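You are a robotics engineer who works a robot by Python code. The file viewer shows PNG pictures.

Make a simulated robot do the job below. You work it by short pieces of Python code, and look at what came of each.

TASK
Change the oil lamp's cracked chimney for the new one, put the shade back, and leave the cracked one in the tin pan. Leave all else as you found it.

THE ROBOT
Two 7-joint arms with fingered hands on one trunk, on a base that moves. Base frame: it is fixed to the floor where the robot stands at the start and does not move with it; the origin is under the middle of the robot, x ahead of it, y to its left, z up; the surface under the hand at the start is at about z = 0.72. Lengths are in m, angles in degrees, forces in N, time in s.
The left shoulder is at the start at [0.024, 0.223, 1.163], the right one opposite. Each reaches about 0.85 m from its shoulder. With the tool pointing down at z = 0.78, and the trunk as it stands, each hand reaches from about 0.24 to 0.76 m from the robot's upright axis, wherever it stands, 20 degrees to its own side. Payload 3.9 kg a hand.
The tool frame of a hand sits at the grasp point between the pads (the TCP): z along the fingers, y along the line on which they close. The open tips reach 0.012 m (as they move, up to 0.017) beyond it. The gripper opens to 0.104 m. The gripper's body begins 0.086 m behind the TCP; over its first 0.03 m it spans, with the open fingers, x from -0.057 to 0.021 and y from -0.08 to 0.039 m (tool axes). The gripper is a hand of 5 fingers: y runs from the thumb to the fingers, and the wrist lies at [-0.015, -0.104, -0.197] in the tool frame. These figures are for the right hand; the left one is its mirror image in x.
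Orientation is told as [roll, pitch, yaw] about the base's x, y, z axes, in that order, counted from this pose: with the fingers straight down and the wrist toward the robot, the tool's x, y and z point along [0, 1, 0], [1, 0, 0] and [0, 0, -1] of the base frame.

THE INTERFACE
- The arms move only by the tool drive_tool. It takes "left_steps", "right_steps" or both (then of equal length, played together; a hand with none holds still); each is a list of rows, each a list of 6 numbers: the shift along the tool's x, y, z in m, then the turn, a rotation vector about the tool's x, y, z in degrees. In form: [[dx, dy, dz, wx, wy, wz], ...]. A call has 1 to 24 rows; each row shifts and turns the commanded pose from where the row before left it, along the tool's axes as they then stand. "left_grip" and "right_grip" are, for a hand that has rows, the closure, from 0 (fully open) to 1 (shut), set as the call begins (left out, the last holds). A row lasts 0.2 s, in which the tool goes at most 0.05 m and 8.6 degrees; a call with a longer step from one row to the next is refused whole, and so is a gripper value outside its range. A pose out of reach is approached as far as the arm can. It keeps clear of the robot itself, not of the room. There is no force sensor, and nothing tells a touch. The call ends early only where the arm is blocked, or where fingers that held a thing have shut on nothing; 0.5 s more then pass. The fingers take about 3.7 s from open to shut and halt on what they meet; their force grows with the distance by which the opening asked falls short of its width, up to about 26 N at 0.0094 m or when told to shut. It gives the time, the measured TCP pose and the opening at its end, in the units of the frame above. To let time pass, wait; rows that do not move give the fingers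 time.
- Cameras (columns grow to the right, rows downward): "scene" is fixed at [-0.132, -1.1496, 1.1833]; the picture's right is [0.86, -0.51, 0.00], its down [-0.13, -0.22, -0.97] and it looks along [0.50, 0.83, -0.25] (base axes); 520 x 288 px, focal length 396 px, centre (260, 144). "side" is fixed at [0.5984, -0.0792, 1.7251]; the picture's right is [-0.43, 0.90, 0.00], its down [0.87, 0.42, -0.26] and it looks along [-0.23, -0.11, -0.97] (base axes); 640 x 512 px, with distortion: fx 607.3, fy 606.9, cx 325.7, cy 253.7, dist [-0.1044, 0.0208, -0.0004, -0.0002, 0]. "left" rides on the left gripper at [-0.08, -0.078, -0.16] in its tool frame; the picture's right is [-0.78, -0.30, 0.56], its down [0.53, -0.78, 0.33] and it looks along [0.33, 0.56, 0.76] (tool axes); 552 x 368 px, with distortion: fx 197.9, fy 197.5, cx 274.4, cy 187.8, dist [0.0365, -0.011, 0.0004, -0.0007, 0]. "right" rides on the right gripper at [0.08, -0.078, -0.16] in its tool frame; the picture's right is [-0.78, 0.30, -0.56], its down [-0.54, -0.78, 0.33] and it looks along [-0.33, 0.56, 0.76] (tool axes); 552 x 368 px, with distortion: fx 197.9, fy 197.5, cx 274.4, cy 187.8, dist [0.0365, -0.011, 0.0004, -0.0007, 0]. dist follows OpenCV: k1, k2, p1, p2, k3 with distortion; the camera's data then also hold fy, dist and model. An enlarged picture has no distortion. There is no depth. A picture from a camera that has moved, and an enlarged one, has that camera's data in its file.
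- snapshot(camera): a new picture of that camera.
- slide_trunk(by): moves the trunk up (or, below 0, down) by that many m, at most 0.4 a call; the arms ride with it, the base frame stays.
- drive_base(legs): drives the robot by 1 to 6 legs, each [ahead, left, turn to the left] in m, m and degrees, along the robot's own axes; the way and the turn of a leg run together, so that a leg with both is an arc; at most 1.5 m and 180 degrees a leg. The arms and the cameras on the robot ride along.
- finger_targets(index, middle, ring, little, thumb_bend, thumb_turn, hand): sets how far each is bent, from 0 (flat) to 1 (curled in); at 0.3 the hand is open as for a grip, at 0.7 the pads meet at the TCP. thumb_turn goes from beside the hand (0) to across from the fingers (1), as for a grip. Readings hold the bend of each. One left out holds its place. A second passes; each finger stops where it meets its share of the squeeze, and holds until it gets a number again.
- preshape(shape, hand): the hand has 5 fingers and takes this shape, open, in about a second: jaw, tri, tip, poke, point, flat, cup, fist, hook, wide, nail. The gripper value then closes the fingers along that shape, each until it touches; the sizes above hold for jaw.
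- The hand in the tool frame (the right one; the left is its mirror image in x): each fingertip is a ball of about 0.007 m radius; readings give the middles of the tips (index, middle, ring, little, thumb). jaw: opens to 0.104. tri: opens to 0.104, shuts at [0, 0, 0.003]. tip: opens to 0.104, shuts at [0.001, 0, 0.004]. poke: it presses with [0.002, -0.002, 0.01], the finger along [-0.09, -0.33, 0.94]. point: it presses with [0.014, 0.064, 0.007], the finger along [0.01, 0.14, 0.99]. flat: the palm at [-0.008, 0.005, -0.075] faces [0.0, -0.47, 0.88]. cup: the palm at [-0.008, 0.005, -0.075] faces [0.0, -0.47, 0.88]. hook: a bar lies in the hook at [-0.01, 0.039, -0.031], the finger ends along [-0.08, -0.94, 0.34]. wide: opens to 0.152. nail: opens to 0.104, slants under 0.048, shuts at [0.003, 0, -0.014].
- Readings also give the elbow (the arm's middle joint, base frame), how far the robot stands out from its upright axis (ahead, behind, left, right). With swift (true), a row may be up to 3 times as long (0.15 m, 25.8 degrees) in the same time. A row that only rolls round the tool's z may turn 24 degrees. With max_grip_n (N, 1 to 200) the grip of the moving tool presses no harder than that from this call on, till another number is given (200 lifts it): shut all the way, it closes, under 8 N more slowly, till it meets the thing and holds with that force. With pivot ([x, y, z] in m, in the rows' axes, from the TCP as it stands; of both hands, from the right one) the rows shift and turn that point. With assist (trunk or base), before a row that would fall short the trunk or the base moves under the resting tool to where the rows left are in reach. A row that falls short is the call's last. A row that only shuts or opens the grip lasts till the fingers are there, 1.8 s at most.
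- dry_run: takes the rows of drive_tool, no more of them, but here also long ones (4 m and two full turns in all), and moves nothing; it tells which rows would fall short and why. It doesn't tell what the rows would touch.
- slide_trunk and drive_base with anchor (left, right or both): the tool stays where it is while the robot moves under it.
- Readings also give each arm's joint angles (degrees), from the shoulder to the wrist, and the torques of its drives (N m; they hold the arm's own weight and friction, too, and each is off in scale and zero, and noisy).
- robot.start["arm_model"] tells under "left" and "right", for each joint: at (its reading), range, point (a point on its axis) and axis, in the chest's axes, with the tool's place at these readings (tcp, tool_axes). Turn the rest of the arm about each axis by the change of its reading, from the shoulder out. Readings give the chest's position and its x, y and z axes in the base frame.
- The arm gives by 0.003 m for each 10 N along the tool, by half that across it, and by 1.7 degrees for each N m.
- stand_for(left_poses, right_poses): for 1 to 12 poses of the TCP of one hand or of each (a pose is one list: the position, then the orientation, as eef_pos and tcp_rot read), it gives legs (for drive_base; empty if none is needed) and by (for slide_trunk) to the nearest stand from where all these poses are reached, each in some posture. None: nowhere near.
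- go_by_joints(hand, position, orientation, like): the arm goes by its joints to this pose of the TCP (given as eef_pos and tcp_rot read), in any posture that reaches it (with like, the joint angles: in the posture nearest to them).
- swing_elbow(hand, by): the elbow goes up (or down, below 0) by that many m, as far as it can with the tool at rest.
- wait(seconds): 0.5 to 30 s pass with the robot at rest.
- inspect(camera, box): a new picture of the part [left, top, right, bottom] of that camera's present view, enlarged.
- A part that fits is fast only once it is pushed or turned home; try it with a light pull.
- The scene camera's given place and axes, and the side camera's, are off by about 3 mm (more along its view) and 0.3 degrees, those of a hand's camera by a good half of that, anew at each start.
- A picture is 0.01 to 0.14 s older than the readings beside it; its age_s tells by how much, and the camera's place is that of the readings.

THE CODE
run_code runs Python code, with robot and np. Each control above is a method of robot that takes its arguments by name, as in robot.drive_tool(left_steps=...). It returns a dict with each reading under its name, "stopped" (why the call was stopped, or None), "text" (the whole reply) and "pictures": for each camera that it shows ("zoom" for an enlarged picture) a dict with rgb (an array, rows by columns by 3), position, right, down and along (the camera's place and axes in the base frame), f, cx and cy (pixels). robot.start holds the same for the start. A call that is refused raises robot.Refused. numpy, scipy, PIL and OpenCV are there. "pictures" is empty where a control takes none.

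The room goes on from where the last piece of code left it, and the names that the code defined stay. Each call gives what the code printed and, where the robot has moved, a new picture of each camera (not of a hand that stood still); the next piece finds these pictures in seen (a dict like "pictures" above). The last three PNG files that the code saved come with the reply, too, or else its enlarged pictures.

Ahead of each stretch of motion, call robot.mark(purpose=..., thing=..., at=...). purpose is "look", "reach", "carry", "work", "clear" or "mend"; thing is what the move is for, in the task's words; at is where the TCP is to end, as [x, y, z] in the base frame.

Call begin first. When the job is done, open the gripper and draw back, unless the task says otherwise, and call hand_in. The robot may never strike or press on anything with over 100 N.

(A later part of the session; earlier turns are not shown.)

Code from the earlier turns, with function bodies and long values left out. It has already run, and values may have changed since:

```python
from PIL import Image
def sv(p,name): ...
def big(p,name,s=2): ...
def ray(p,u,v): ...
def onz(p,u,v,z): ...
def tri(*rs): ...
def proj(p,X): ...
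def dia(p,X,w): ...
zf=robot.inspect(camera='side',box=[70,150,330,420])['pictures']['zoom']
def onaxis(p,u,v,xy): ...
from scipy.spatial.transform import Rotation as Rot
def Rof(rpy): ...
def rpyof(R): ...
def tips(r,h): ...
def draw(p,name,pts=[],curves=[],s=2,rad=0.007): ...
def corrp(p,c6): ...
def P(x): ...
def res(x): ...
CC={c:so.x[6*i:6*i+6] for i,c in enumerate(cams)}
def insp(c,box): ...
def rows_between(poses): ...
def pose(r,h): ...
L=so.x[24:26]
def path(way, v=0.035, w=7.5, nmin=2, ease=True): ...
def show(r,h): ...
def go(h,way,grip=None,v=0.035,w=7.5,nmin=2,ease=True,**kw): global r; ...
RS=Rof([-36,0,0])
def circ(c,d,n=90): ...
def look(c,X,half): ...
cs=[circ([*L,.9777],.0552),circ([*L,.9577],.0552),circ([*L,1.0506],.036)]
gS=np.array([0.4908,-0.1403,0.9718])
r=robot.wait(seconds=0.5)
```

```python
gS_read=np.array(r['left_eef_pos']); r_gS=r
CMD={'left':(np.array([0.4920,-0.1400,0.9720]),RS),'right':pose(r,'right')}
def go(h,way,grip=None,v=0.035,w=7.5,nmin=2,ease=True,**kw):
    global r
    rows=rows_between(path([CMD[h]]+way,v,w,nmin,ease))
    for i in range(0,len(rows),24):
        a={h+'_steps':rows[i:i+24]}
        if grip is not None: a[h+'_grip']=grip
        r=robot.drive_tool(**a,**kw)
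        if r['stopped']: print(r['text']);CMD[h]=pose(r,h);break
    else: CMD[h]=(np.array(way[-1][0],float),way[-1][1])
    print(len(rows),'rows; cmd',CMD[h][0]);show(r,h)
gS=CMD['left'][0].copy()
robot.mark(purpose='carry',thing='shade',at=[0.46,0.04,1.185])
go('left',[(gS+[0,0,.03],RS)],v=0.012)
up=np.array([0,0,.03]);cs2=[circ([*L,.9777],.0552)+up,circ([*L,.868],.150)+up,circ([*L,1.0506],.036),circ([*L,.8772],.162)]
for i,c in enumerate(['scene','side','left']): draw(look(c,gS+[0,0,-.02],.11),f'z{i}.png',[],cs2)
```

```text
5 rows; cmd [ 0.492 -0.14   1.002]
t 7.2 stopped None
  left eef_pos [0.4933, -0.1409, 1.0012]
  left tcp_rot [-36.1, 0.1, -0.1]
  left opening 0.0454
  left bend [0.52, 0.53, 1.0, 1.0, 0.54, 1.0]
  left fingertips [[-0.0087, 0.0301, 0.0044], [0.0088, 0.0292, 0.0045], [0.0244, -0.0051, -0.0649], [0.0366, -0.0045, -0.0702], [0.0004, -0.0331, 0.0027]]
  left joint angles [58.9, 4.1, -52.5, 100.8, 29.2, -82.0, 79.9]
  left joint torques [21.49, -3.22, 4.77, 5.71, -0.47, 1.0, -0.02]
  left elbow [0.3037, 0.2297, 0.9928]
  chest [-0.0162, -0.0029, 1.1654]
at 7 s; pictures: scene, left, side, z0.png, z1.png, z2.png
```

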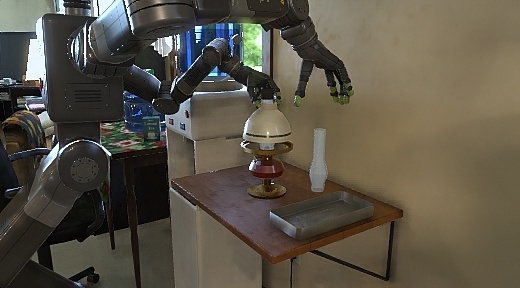

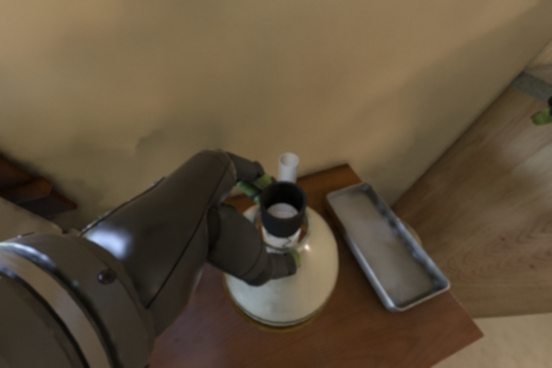

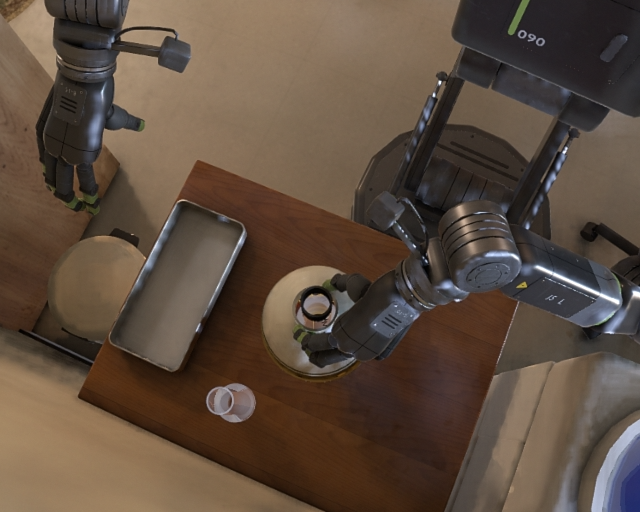

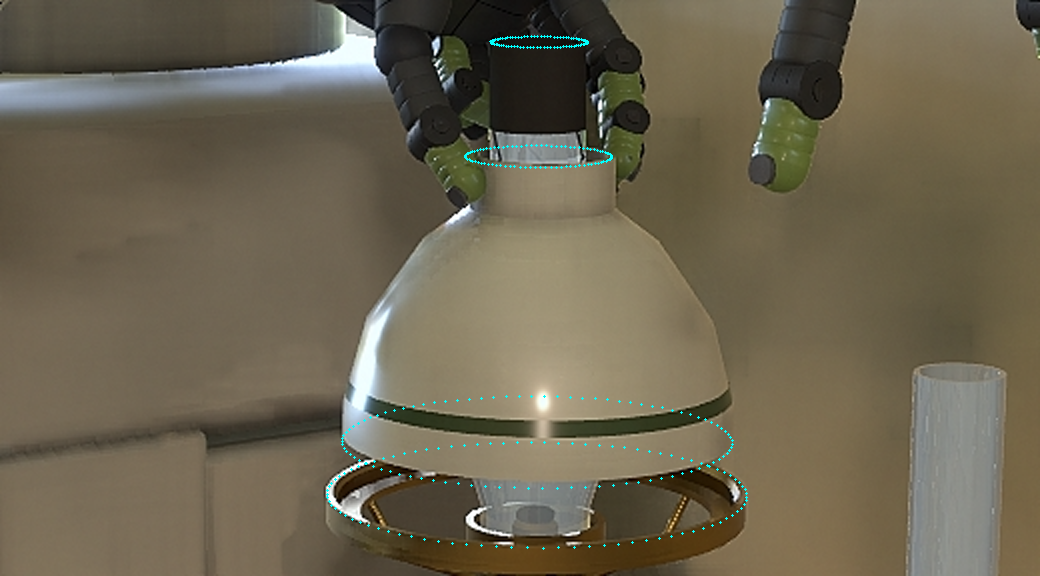

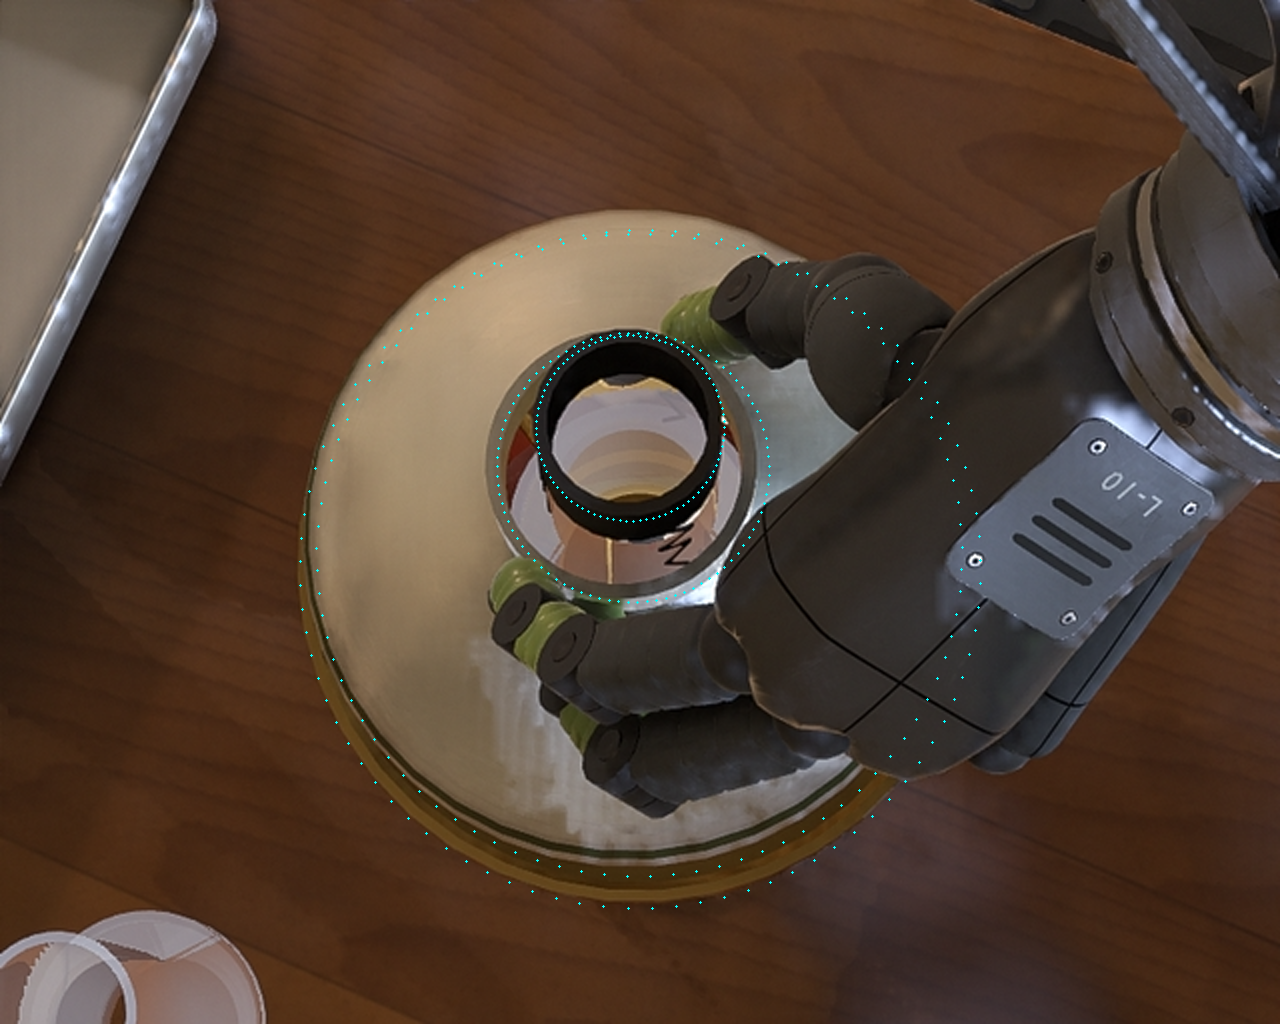

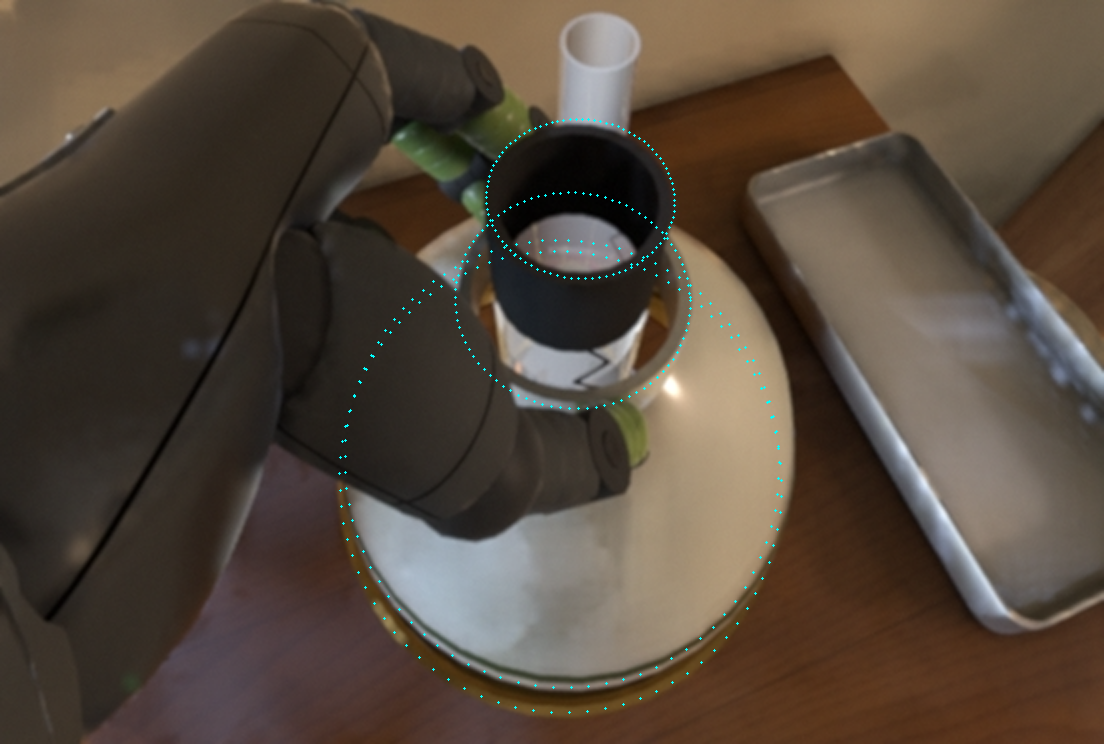

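```python
refL1=insp('left',[200,170,380,330])
hold=np.array([0.46,0.035,1.185])
go('left',[(gS+[-0.0005,0.0015,.07],RS),(gS+[-0.0005,0.003,.16],RS),(gS+[-0.003,0.025,.212],RS),(hold,RS)],v=0.028)
refL2=insp('left',[200,170,380,330])
Image.fromarray(np.hstack([refL1['rgb'],refL2['rgb']])).save('z0.png')
g1=look('scene',[*L,.87],.07);draw(g1,'z1.png')
g2=look('side',[*L,.87],.09);draw(g2,'z2.png')
```

```text
14 rows; cmd [0.46  0.035 1.185]
t 10.5 stopped None
  left eef_pos [0.4619, 0.0327, 1.1854]
  left tcp_rot [-36.1, 0.0, -0.1]
  left opening 0.0453
  left bend [0.52, 0.53, 1.0, 1.0, 0.54, 1.0]
  left fingertips [[-0.0087, 0.0301, 0.0044], [0.0088, 0.0292, 0.0045], [0.0244, -0.0051, -0.0649], [0.0369, -0.0049, -0.0707], [0.0004, -0.0331, 0.0027]]
  left joint angles [81.2, 29.3, -39.6, 113.6, 66.4, -94.4, 81.0]
  left joint torques [21.58, 0.92, 5.46, 1.8, -0.35, 0.93, -0.05]
  left elbow [0.3103, 0.3713, 1.1212]
  chest [-0.0159, -0.0035, 1.1659]
at 11 s; pictures: scene, left, side, z0.png, z1.png, z2.png
```

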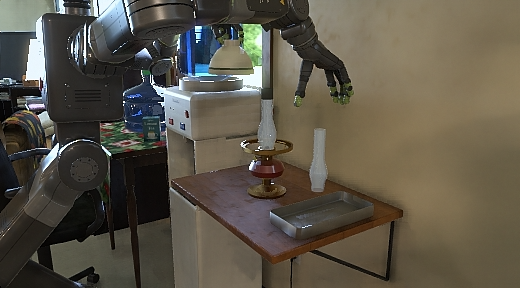

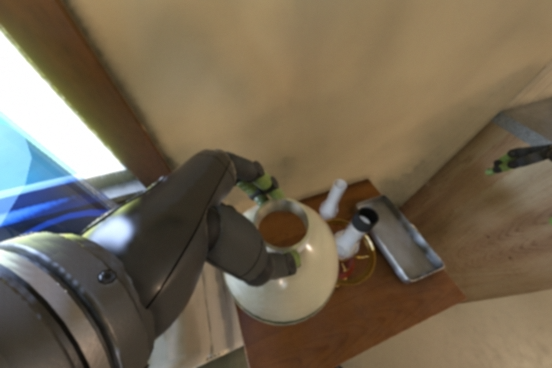

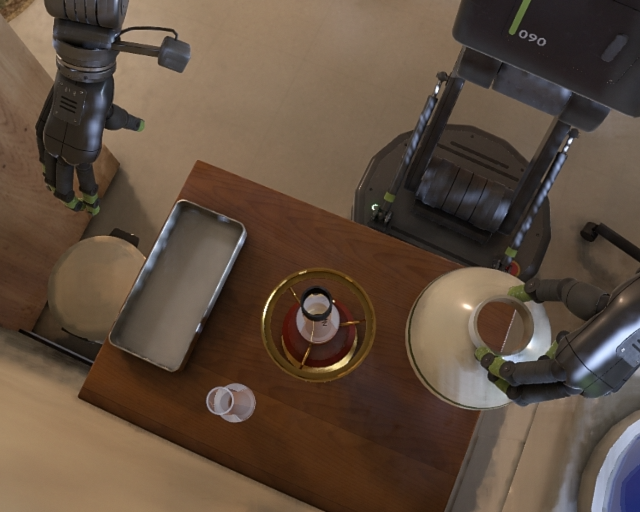

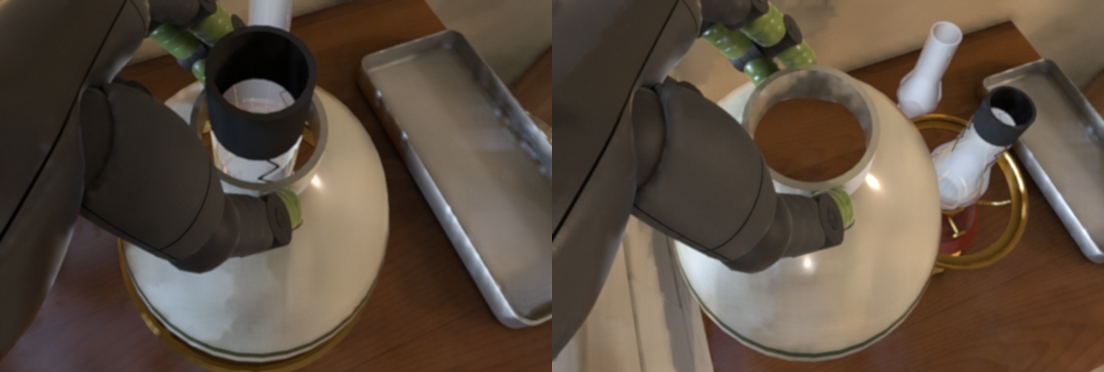

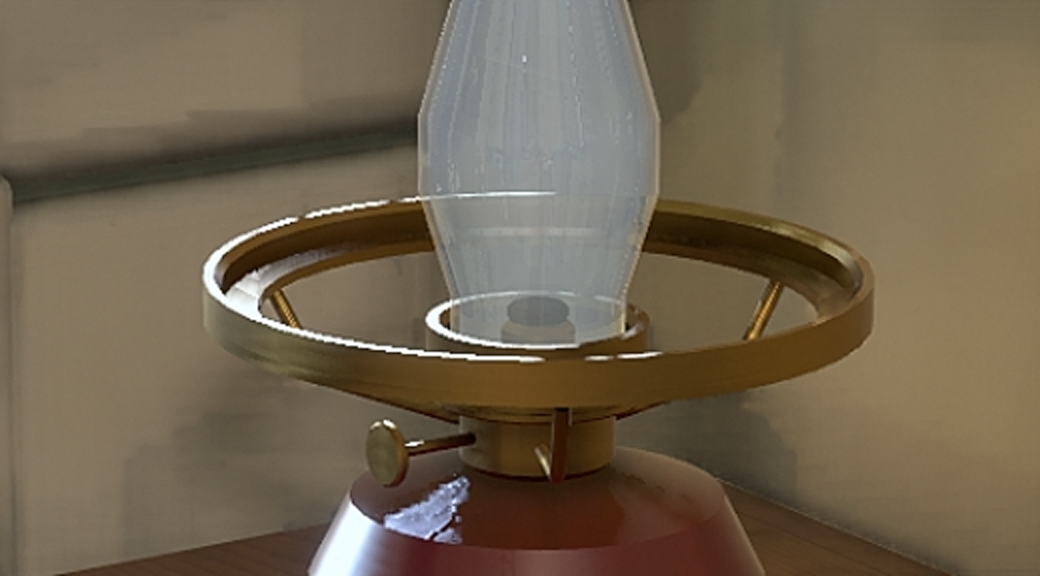

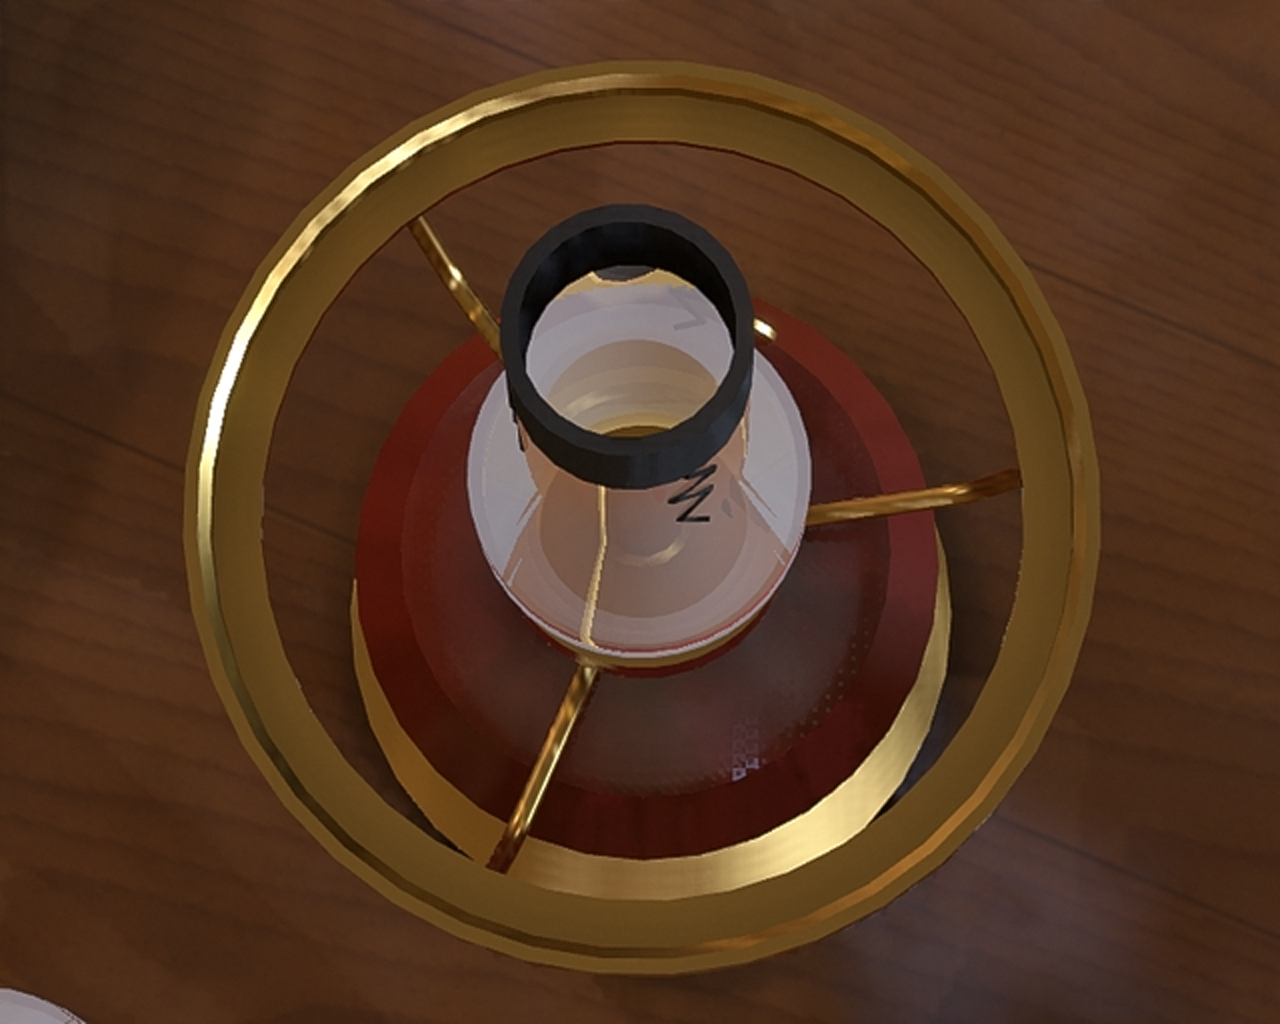

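```python
for n,(u,v,w) in dict(gal=(537.5,322,225),galin=(537.5,322,197),ring=(538,276,672),ringin=(538,276,640)).items():
    X=onaxis(g1,u/2,v/2,L); print(n,X,dia(g1,X,w/2))
print('ring from above',onz(g2,642/2,517/2,.8772),'top',onz(g2,627.5/2,329/2,1.0506))
zfc=corrp(zf,CC['side']);pc=np.array([onz(zfc,u/2,v/2,.757) for u,v in [(572,185),(825,282),(562,842),(295,722)]]);print(pc,pc.mean(0))
PAN=pc.mean(0)[:2];N=np.array([0.6422,-0.2106])
for yg,yp in [(0,93),(15,93),(0,-87),(-45,-87)]:
    Rg=Rof([90,0,yg]);g=np.r_[L,.9805]-0.002*Rg[:,2];Rp=Rof([-4,0,yp]);pp=np.r_[PAN,.75]+0.03*Rp[:,0]*[1,1,0]
    Rn=Rof([70,0,0]);gn=np.r_[N,.89]
    d=robot.dry_run(right_steps=rows_between([CMD['right'],(g-.07*Rg[:,2],Rg),(g,Rg),(g+[0,0,.05],Rg),(g+[0,-.13,.04],Rg),(pp+[0,0,.1],Rp),(pp,Rp),(pp+[0,0,.1],Rp),(gn-.07*Rn[:,2],Rn),(gn,Rn),(gn+[0,0,.18],Rn),(np.r_[L,1.07],Rn)]))
    print(yg,yp,d['text'])
print(d.keys())
```

```text
gal [ 0.4906 -0.1422  0.8652] 0.05452821930879521
galin [ 0.4906 -0.1422  0.8652] 0.047742485350367354
ring [ 0.4907 -0.1422  0.8768] 0.16247606104138074
ringin [ 0.4907 -0.1422  0.8768] 0.15473910575369593
ring from above [ 0.4914 -0.1426  0.8772] top [ 0.4902 -0.1432  1.0506]
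[[ 0.3849 -0.4602  0.757 ]
 [ 0.3756 -0.334   0.757 ]
 [ 0.6449 -0.3181  0.757 ]
 [ 0.6508 -0.4464  0.757 ]] [ 0.5141 -0.3897  0.757 ]
0 93 right hand would fall short: row 1, 2, 3, 4, 5, 6, 7, 8, 9, 10, 11 (row 1: joint 1, 5 at its end (1 is at the shoulder); short by 0.076 m and 29.0 degrees; another posture of the arm reaches the last pose; with assist the robot looks for a place from which the rows are in reach)
right fingertips at the last pose, as now bent (base frame): [[0.549, -0.136, 1.076], [0.55, -0.141, 1.059], [0.55, -0.15, 1.045], [0.548, -0.173, 1.037], [0.432, -0.139, 1.07]]
15 93 right hand would fall short: row 1, 2, 3, 4, 5, 6, 7, 8, 9, 10, 11 (row 1: joint 1, 5 at its end (1 is at the shoulder); short by 0.087 m and 33.0 degrees; another posture of the arm reaches the last pose; with assist the robot looks for a place from which the rows are in reach)
right fingertips at the last pose, as now bent (base frame): [[0.549, -0.136, 1.076], [0.55, -0.141, 1.059], [0.55, -0.15, 1.045], [0.548, -0.173, 1.037], [0.432, -0.139, 1.07]]
0 -87 right hand would fall short: row 1, 2, 3, 4, 5, 6, 7, 8, 9, 10, 11 (row 1: joint 1, 5 at its end (1 is at the shoulder); short by 0.076 m and 29.0 degrees; another posture of the arm reaches the last pose; with assist the robot looks for a place from which the rows are in reach)
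right fingertips at the last pose, as now bent (base frame): [[0.549, -0.136, 1.076], [0.55, -0.141, 1.059], [0.55, -0.15, 1.045], [0.548, -0.173, 1.037], [0.432, -0.139, 1.07]]
-45 -87 every row is in reach
right fingertips at the last pose, as now bent (base frame): [[0.549, -0.136, 1.076], [0.55, -0.141, 1.059], [0.55, -0.15, 1.045], [0.548, -0.173, 1.037], [0.432, -0.139, 1.07]]
dict_keys(['stopped', 'text', 'every row is in reach', 'right fingertips at the last pose, as now bent (base frame)', 'pictures'])
at 11 s; pictures: scene, side
```

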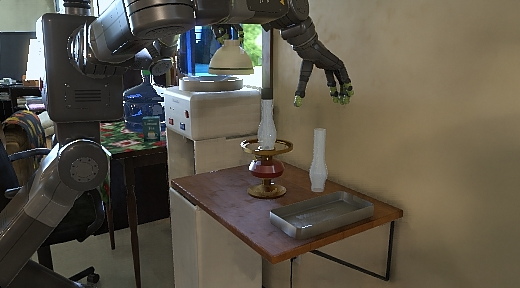

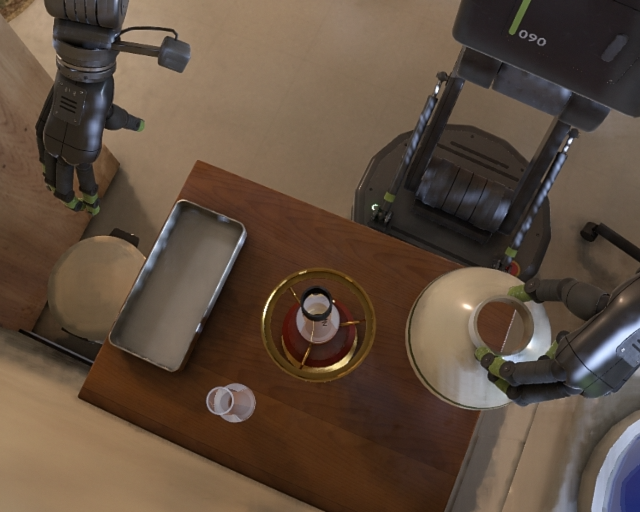

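```python
AM=robot.start['arm_model']
def fk(h,q):
    m=AM[h];R=np.eye(3);t=np.zeros(3);pts=[];axs=[]
    for i in range(7):
        p=R@m['point'][i]+t;a=R@m['axis'][i];a=a/np.linalg.norm(a);pts.append(p);axs.append(a)
        Ri=Rot.from_rotvec(a*np.radians(q[i]-m['at'][i])).as_matrix();R=Ri@R;t=Ri@(t-p)+p
    C=np.array(r['chest axes']).T;c=np.array(r['chest position'])
    return C@(R@m['tcp']+t)+c,C@R@np.array(m['tool_axes']).T,np.array(pts)@C.T+c,np.array(axs)@C.T
print(fk('left',r['left_joint angles'])[0],rpyof(fk('left',r['left_joint angles'])[1]),fk('left',r['left_joint angles'])[2][3])
def track(h,q,way):
    q=np.array(q,float);out=[]
    for a,b in zip(way[:-1],way[1:]):
        mn=999
        for p,R in path([a,b],v=.01,w=2,ease=False)[1:]:
            for _ in range(2):
                x,Rx,pts,ax=fk(h,q);J=np.r_[np.cross(ax,x-pts).T,ax.T*.3]
                e=np.r_[p-x,Rot.from_matrix(R@Rx.T).as_rotvec()*.3]
                q+=np.degrees(J.T@np.linalg.solve(J@J.T+1e-5*np.eye(6),e))
            mn=min(mn,abs(q[5]))
        print('  ',np.round(q).astype(int),'elbow',pts[3].round(2),'wrist',pts[5].round(2),'min|q6|',round(mn))
    return q
for rg,yg,yp,rn,yn in [(90,-45,-87,60,-45),(90,-55,-87,45,-50),(70,-45,-87,45,-30)]:
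    Rg=Rof([rg,0,yg]);g=np.r_[L,.9805]-0.002*Rg[:,2];Rp=Rof([rg-94,0,yp]);pp=np.r_[PAN,.75]+0.03*Rp[:,0]*[1,1,0]
    Rn=Rof([rn,0,yn]);gn=np.r_[N,.89]
    way=[CMD['right'],(g-.06*Rg[:,2],Rg),(g,Rg),(g+[0,0,.05],Rg),(g+[0,-.13,.04],Rg),(pp+[0,0,.1],Rp),(pp,Rp),(pp+[0,0,.1],Rp),(gn-.07*Rn[:,2],Rn),(gn,Rn),(gn+[0,0,.18],Rn),(np.r_[L,1.07],Rn)]
    print(rg,yg,yp,robot.dry_run(right_steps=rows_between(way))['text'][:200]);track('right',r['right_joint angles'],way)
```

```text
[0.4594 0.0341 1.1867] [-36.0593  -0.0295   0.0096] [0.3118 0.3709 1.1217]
90 -45 -87 every row is in reach
right fingertips at the last pose, as now bent (base frame): [[0.536, -0.178, 1.075], [0.531, -0.184, 1.06], [0.523, -0.192, 1.047], [0.504, -0.208, 1.044], [0.45, -0.098, 1.07]]
   [-13   5   4 132  22 -28  76] elbow [-0.04 -0.25  0.84] wrist [ 0.23 -0.25  0.97] min|q6| 28
   [ -5  -3  -1 126  14 -30  74] elbow [ 0.   -0.21  0.84] wrist [ 0.28 -0.21  0.97] min|q6| 29
   [  1  -5   0 132  12 -41  76] elbow [ 0.03 -0.19  0.84] wrist [ 0.28 -0.21  1.02] min|q6| 32
   [ -2  18  14 126  38 -35  77] elbow [ 0.01 -0.33  0.85] wrist [ 0.28 -0.34  1.01] min|q6| 35
   [  47   21  -20   73   -9 -115   82] elbow [ 0.25 -0.34  0.96] wrist [ 0.54 -0.28  1.05] min|q6| 37
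   [  42   18  -21   62  -10 -101   89] elbow [ 0.24 -0.32  0.94] wrist [ 0.54 -0.28  0.95] min|q6| 101
   [  47   21  -20   73   -9 -115   82] elbow [ 0.25 -0.34  0.96] wrist [ 0.54 -0.28  1.05] min|q6| 103
   [ 19  22  -4 105  18 -53  78] elbow [ 0.13 -0.35  0.88] wrist [ 0.4  -0.31  1.01] min|q6| 53
   [ 24  15  -8  93  11 -46  78] elbow [ 0.16 -0.3   0.88] wrist [ 0.44 -0.26  0.98] min|q6| 46
   [ 43  16  -7 104  15 -74  79] elbow [ 0.24 -0.31  0.94] wrist [ 0.44 -0.26  1.16] min|q6| 48
   [ 30  13 -14 137   4 -95  89] elbow [ 0.19 -0.29  0.89] wrist [ 0.29 -0.19  1.16] min|q6| 75
90 -55 -87 every row is in reach
right fingertips at the last pose, as now bent (base frame): [[0.533, -0.181, 1.073], [0.525, -0.189, 1.061], [0.513, -0.199, 1.051], [0.494, -0.213, 1.054], [0.454, -0.095, 1.07
   [-16  -8   0 135   0 -26  83] elbow [-0.06 -0.18  0.85] wrist [ 0.22 -0.21  0.97] min|q6| 26
   [ -7 -14  -3 126  -6 -27  81] elbow [-0.01 -0.14  0.85] wrist [ 0.27 -0.17  0.97] min|q6| 27
   [ -2 -16  -4 132  -7 -38  80] elbow [ 0.02 -0.13  0.85] wrist [ 0.27 -0.17  1.02] min|q6| 29
   [ -2   7  13 130  17 -37  85] elbow [ 0.02 -0.27  0.84] wrist [ 0.27 -0.3   1.01] min|q6| 37
   [  46   16  -12   73  -19 -114   76] elbow [ 0.25 -0.31  0.95] wrist [ 0.54 -0.28  1.05] min|q6| 40
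   [  41   14  -12   62  -19 -100   84] elbow [ 0.24 -0.3   0.93] wrist [ 0.54 -0.28  0.95] min|q6| 100
   [  46   16  -12   73  -19 -114   76] elbow [ 0.25 -0.31  0.95] wrist [ 0.54 -0.28  1.05] min|q6| 101
   [ 29  13  -4 106   3 -76  72] elbow [ 0.18 -0.29  0.89] wrist [ 0.42 -0.26  1.07] min|q6| 76
   [ 30   8  -8  94  -2 -66  75] elbow [ 0.19 -0.27  0.89] wrist [ 0.46 -0.23  1.02] min|q6| 66
   [ 50   8  -7  99   2 -91  71] elbow [ 0.28 -0.27  0.96] wrist [ 0.46 -0.23  1.2 ] min|q6| 67
   [  40    4  -17  132   -8 -115   77] elbow [ 0.24 -0.24  0.92] wrist [ 0.31 -0.16  1.2 ] min|q6| 93
70 -45 -87 every row is in reach
right fingertips at the last pose, as now bent (base frame): [[0.544, -0.164, 1.073], [0.539, -0.175, 1.061], [0.532, -0.187, 1.052], [0.518, -0.207, 1.054], [0.44, -0.11, 1.07]]
   [  3  35 -12 142   3 -61 112] elbow [ 0.04 -0.41  0.89] wrist [ 0.24 -0.24  1.06] min|q6| 52
   [ 10  27 -21 133  -5 -61 110] elbow [ 0.08 -0.36  0.87] wrist [ 0.28 -0.2   1.03] min|q6| 61
   [ 18  27 -20 137   1 -71 108] elbow [ 0.12 -0.37  0.88] wrist [ 0.28 -0.2   1.08] min|q6| 63
   [  2  46   3 132  24 -51 106] elbow [ 0.04 -0.46  0.94] wrist [ 0.28 -0.33  1.07] min|q6| 51
   [  66   23  -51   46   17 -117   83] elbow [ 0.3  -0.34  1.04] wrist [ 0.6  -0.28  1.04] min|q6| 53
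   [ 64  14 -52  23  15 -98  85] elbow [ 0.31 -0.29  1.02] wrist [ 0.6  -0.28  0.94] min|q6| 98
   [  66   23  -51   46   17 -117   83] elbow [ 0.3  -0.34  1.04] wrist [ 0.6  -0.28  1.04] min|q6| 101
   [ 38  41 -25  96  41 -56  71] elbow [ 0.18 -0.43  0.97] wrist [ 0.45 -0.33  1.07] min|q6| 56
   [ 39  33 -29  88  33 -51  72] elbow [ 0.2  -0.39  0.95] wrist [ 0.48 -0.29  1.02] min|q6| 51
   [ 58  34 -27  94  41 -74  74] elbow [ 0.26 -0.4   1.02] wrist [ 0.48 -0.29  1.2 ] min|q6| 53
   [ 48  38 -27 130  36 -93  95] elbow [ 0.22 -0.42  0.99] wrist [ 0.33 -0.22  1.2 ] min|q6| 75
at 11 s; pictures: scene, side
```

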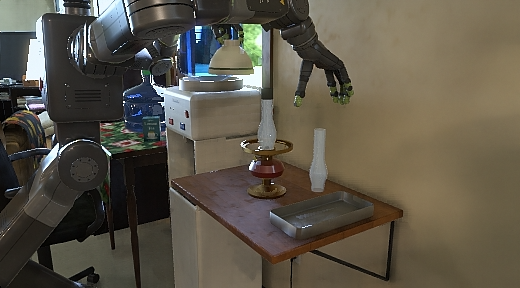

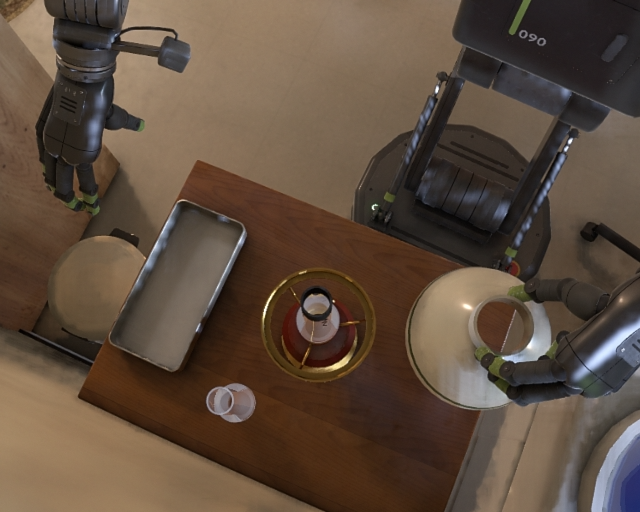

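```python
LC=np.array([0.4907,-0.1427])
Rg=Rof([90,0,-40]);gO=np.r_[LC,.9825]-0.002*Rg[:,2]
way=[(gO-.075*Rg[:,2]+[0.005,-0.01,0.012],Rof([80,0,-40])),(gO-.03*Rg[:,2],Rg),(gO,Rg)]
rows=rows_between(path([CMD['right']]+way));d=robot.dry_run(right_steps=rows);print(len(rows),d['text'])
if d['text'].startswith('every'):
    robot.mark(purpose='reach',thing='cracked chimney',at=[float(a) for a in gO])
    r=robot.preshape(shape='tri',hand='right')
    go('right',way,grip=0.32);show(r,'left')
    csO=[circ([*LC,1.0506],.036),circ([*LC,.9825],.036)]
    for i,c in enumerate(['scene','side','right']): draw(look(c,gO+[0,0,.0],.09),f'z{i}.png',tips(r,'right')[[0,1,4]],csO)
```

```text
16 every row is in reach
right fingertips at the last pose, as now bent (base frame): [[0.536, -0.177, 0.99], [0.537, -0.177, 0.973], [0.534, -0.18, 0.956], [0.521, -0.194, 0.941], [0.445, -0.103, 0.984]]
16 rows; cmd [ 0.4894 -0.1442  0.9825]
t 15.9 stopped None
  right eef_pos [0.4893, -0.1413, 0.9831]
  right tcp_rot [90.0, -0.1, -39.9]
  right opening 0.0723
  right bend [0.43, 0.43, 0.95, 0.96, 0.42, 0.99]
  right fingertips [[0.0091, 0.0417, 0.0033], [-0.0085, 0.0427, 0.0038], [-0.0251, -0.0066, -0.0552], [-0.0362, -0.0085, -0.0619], [0.0001, -0.0428, 0.0034]]
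  right joint angles [-2.8, 9.7, -5.1, 125.9, 14.1, -29.1, 86.8]
  right joint torques [6.6, 0.39, -0.95, 7.04, 0.0, 1.05, -0.07]
  right elbow [0.0116, -0.2768, 0.8364]
  chest [-0.0153, 0.0007, 1.1634]
t 15.9 stopped None
  left eef_pos [0.4609, 0.0353, 1.1844]
  left tcp_rot [-36.1, 0.0, -0.1]
  left opening 0.0453
  left bend [0.53, 0.53, 1.0, 1.0, 0.54, 1.0]
  left fingertips [[-0.0093, 0.0294, 0.0041], [0.0088, 0.0292, 0.0045], [0.0254, -0.0047, -0.0649], [0.0369, -0.0049, -0.0707], [0.0004, -0.0331, 0.0027]]
  left joint angles [81.4, 29.2, -39.6, 113.5, 66.4, -94.5, 81.0]
  left joint torques [21.16, 0.8, 5.51, 2.03, -0.48, 0.99, 0.0]
  left elbow [0.3103, 0.3713, 1.1212]
  chest [-0.0153, 0.0007, 1.1634]
at 16 s; pictures: scene, right, side, z0.png, z1.png, z2.png
```

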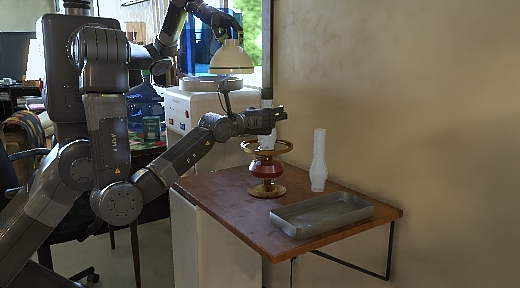

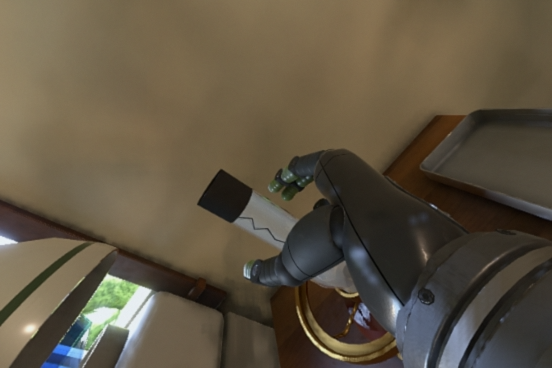

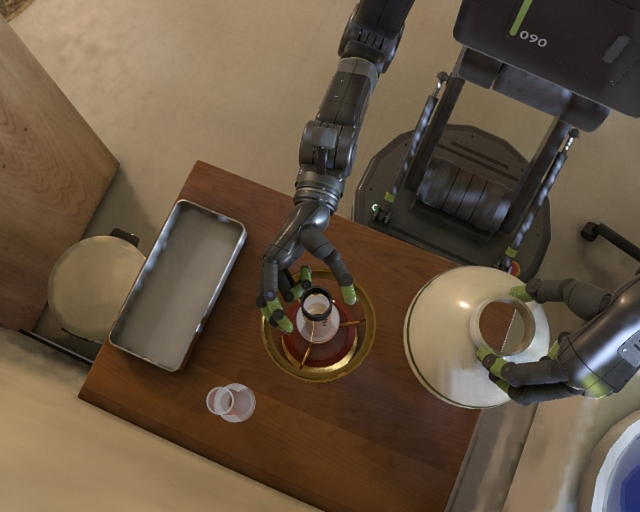

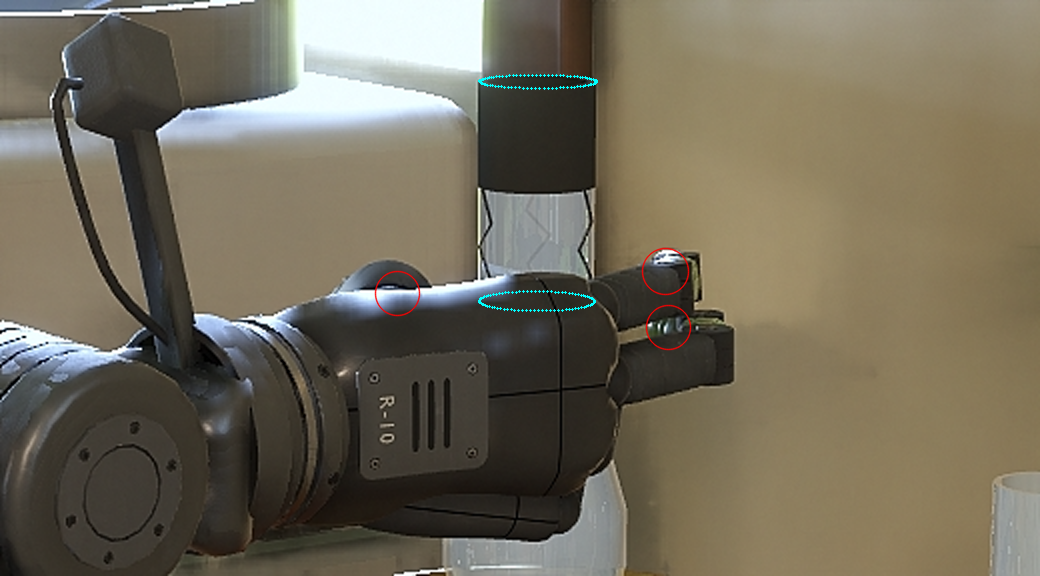

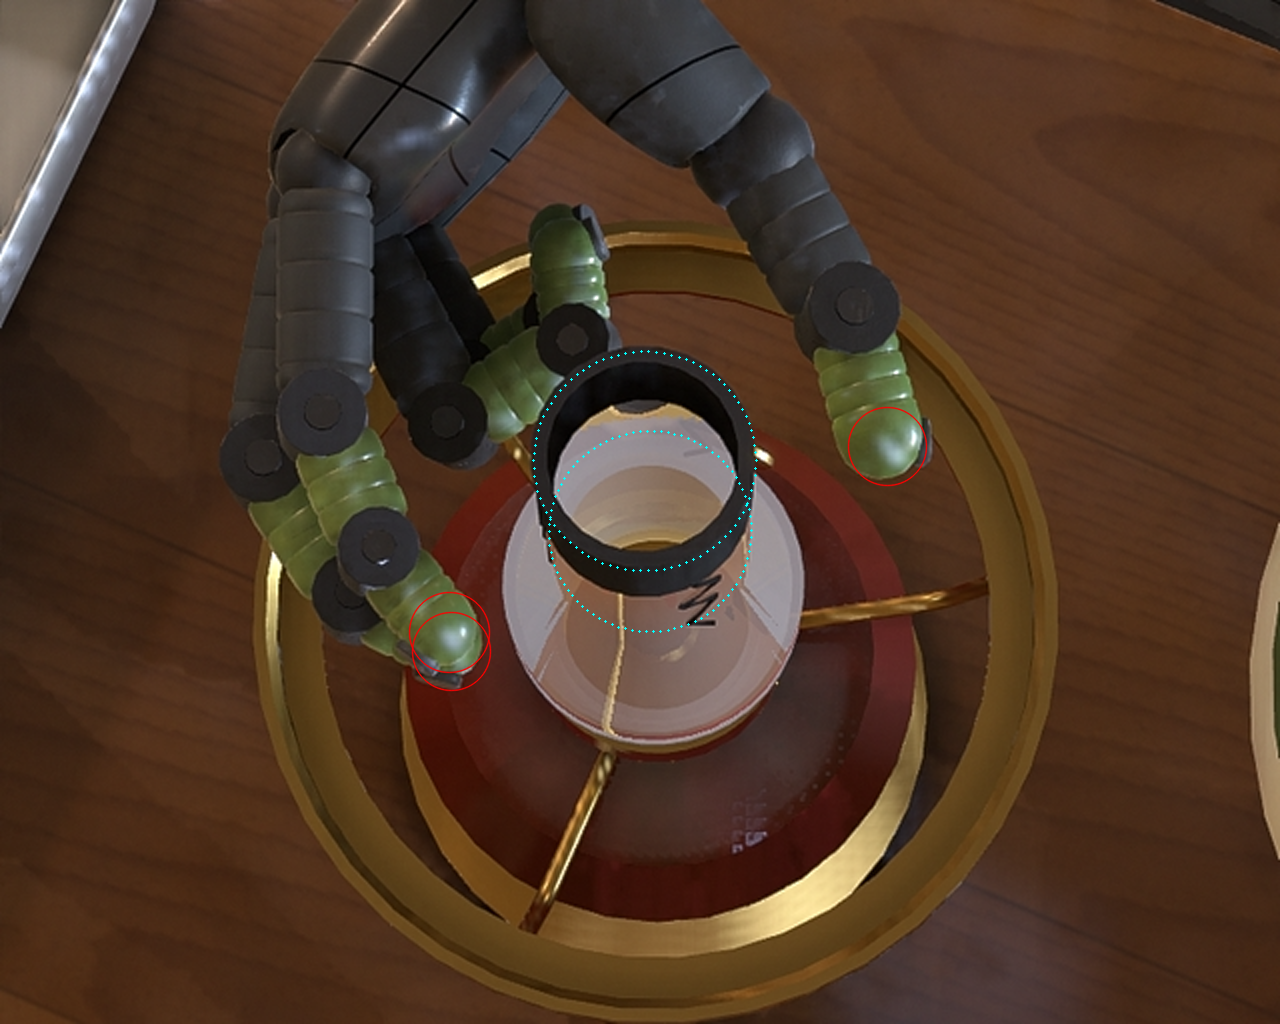

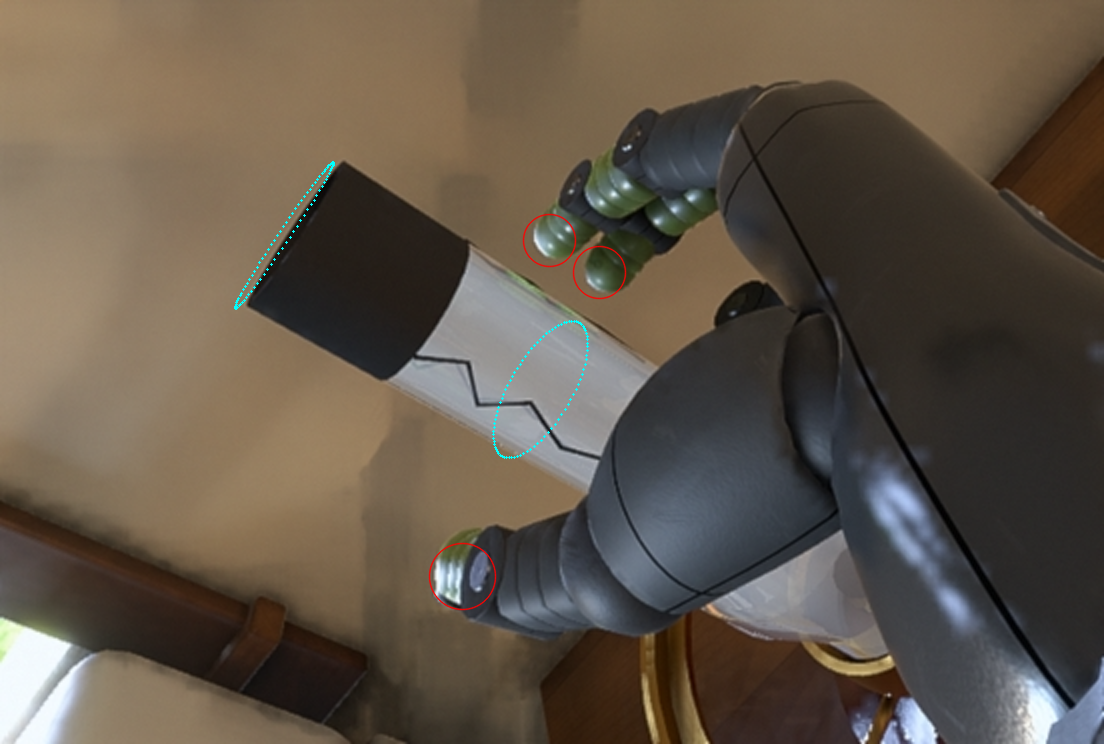

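```python
r=robot.drive_tool(right_steps=[[0,0.001,-0.001,0,0,0]]+[[0]*6]*7,right_grip=1.0,max_grip_n=12);show(r,'right')
gO=gO+Rg@[0,.001,-.001];CMD['right']=(gO,Rg)
for i,c in enumerate(['scene','side','right']): draw(look(c,gO+[0,0,-.03 if c=='scene' else 0],.12 if c=='scene' else .09),f'z{i}.png',tips(r,'right')[[0,1,4]],csO)
refR0=insp('right',[170,130,380,320])
```

```text
t 18.0 stopped None
  right eef_pos [0.4904, -0.1443, 0.9833]
  right tcp_rot [90.0, -0.1, -39.9]
  right opening 0.0286
  right bend [0.62, 0.62, 0.97, 0.98, 0.56, 1.0]
  right fingertips [[0.0087, 0.0179, 0.0038], [-0.0089, 0.0176, 0.004], [-0.0242, -0.0068, -0.0588], [-0.0364, -0.0081, -0.0644], [0.0006, -0.0262, 0.0038]]
  right joint angles [-2.7, 10.0, -4.9, 125.9, 14.4, -29.3, 86.8]
  right joint torques [5.79, -0.01, -1.1, 7.24, -0.03, 1.19, -0.06]
  right elbow [0.0134, -0.2783, 0.8425]
  chest [-0.0152, 0.0007, 1.1634]
at 18 s; pictures: scene, right, side, z0.png, z1.png, z2.png
```

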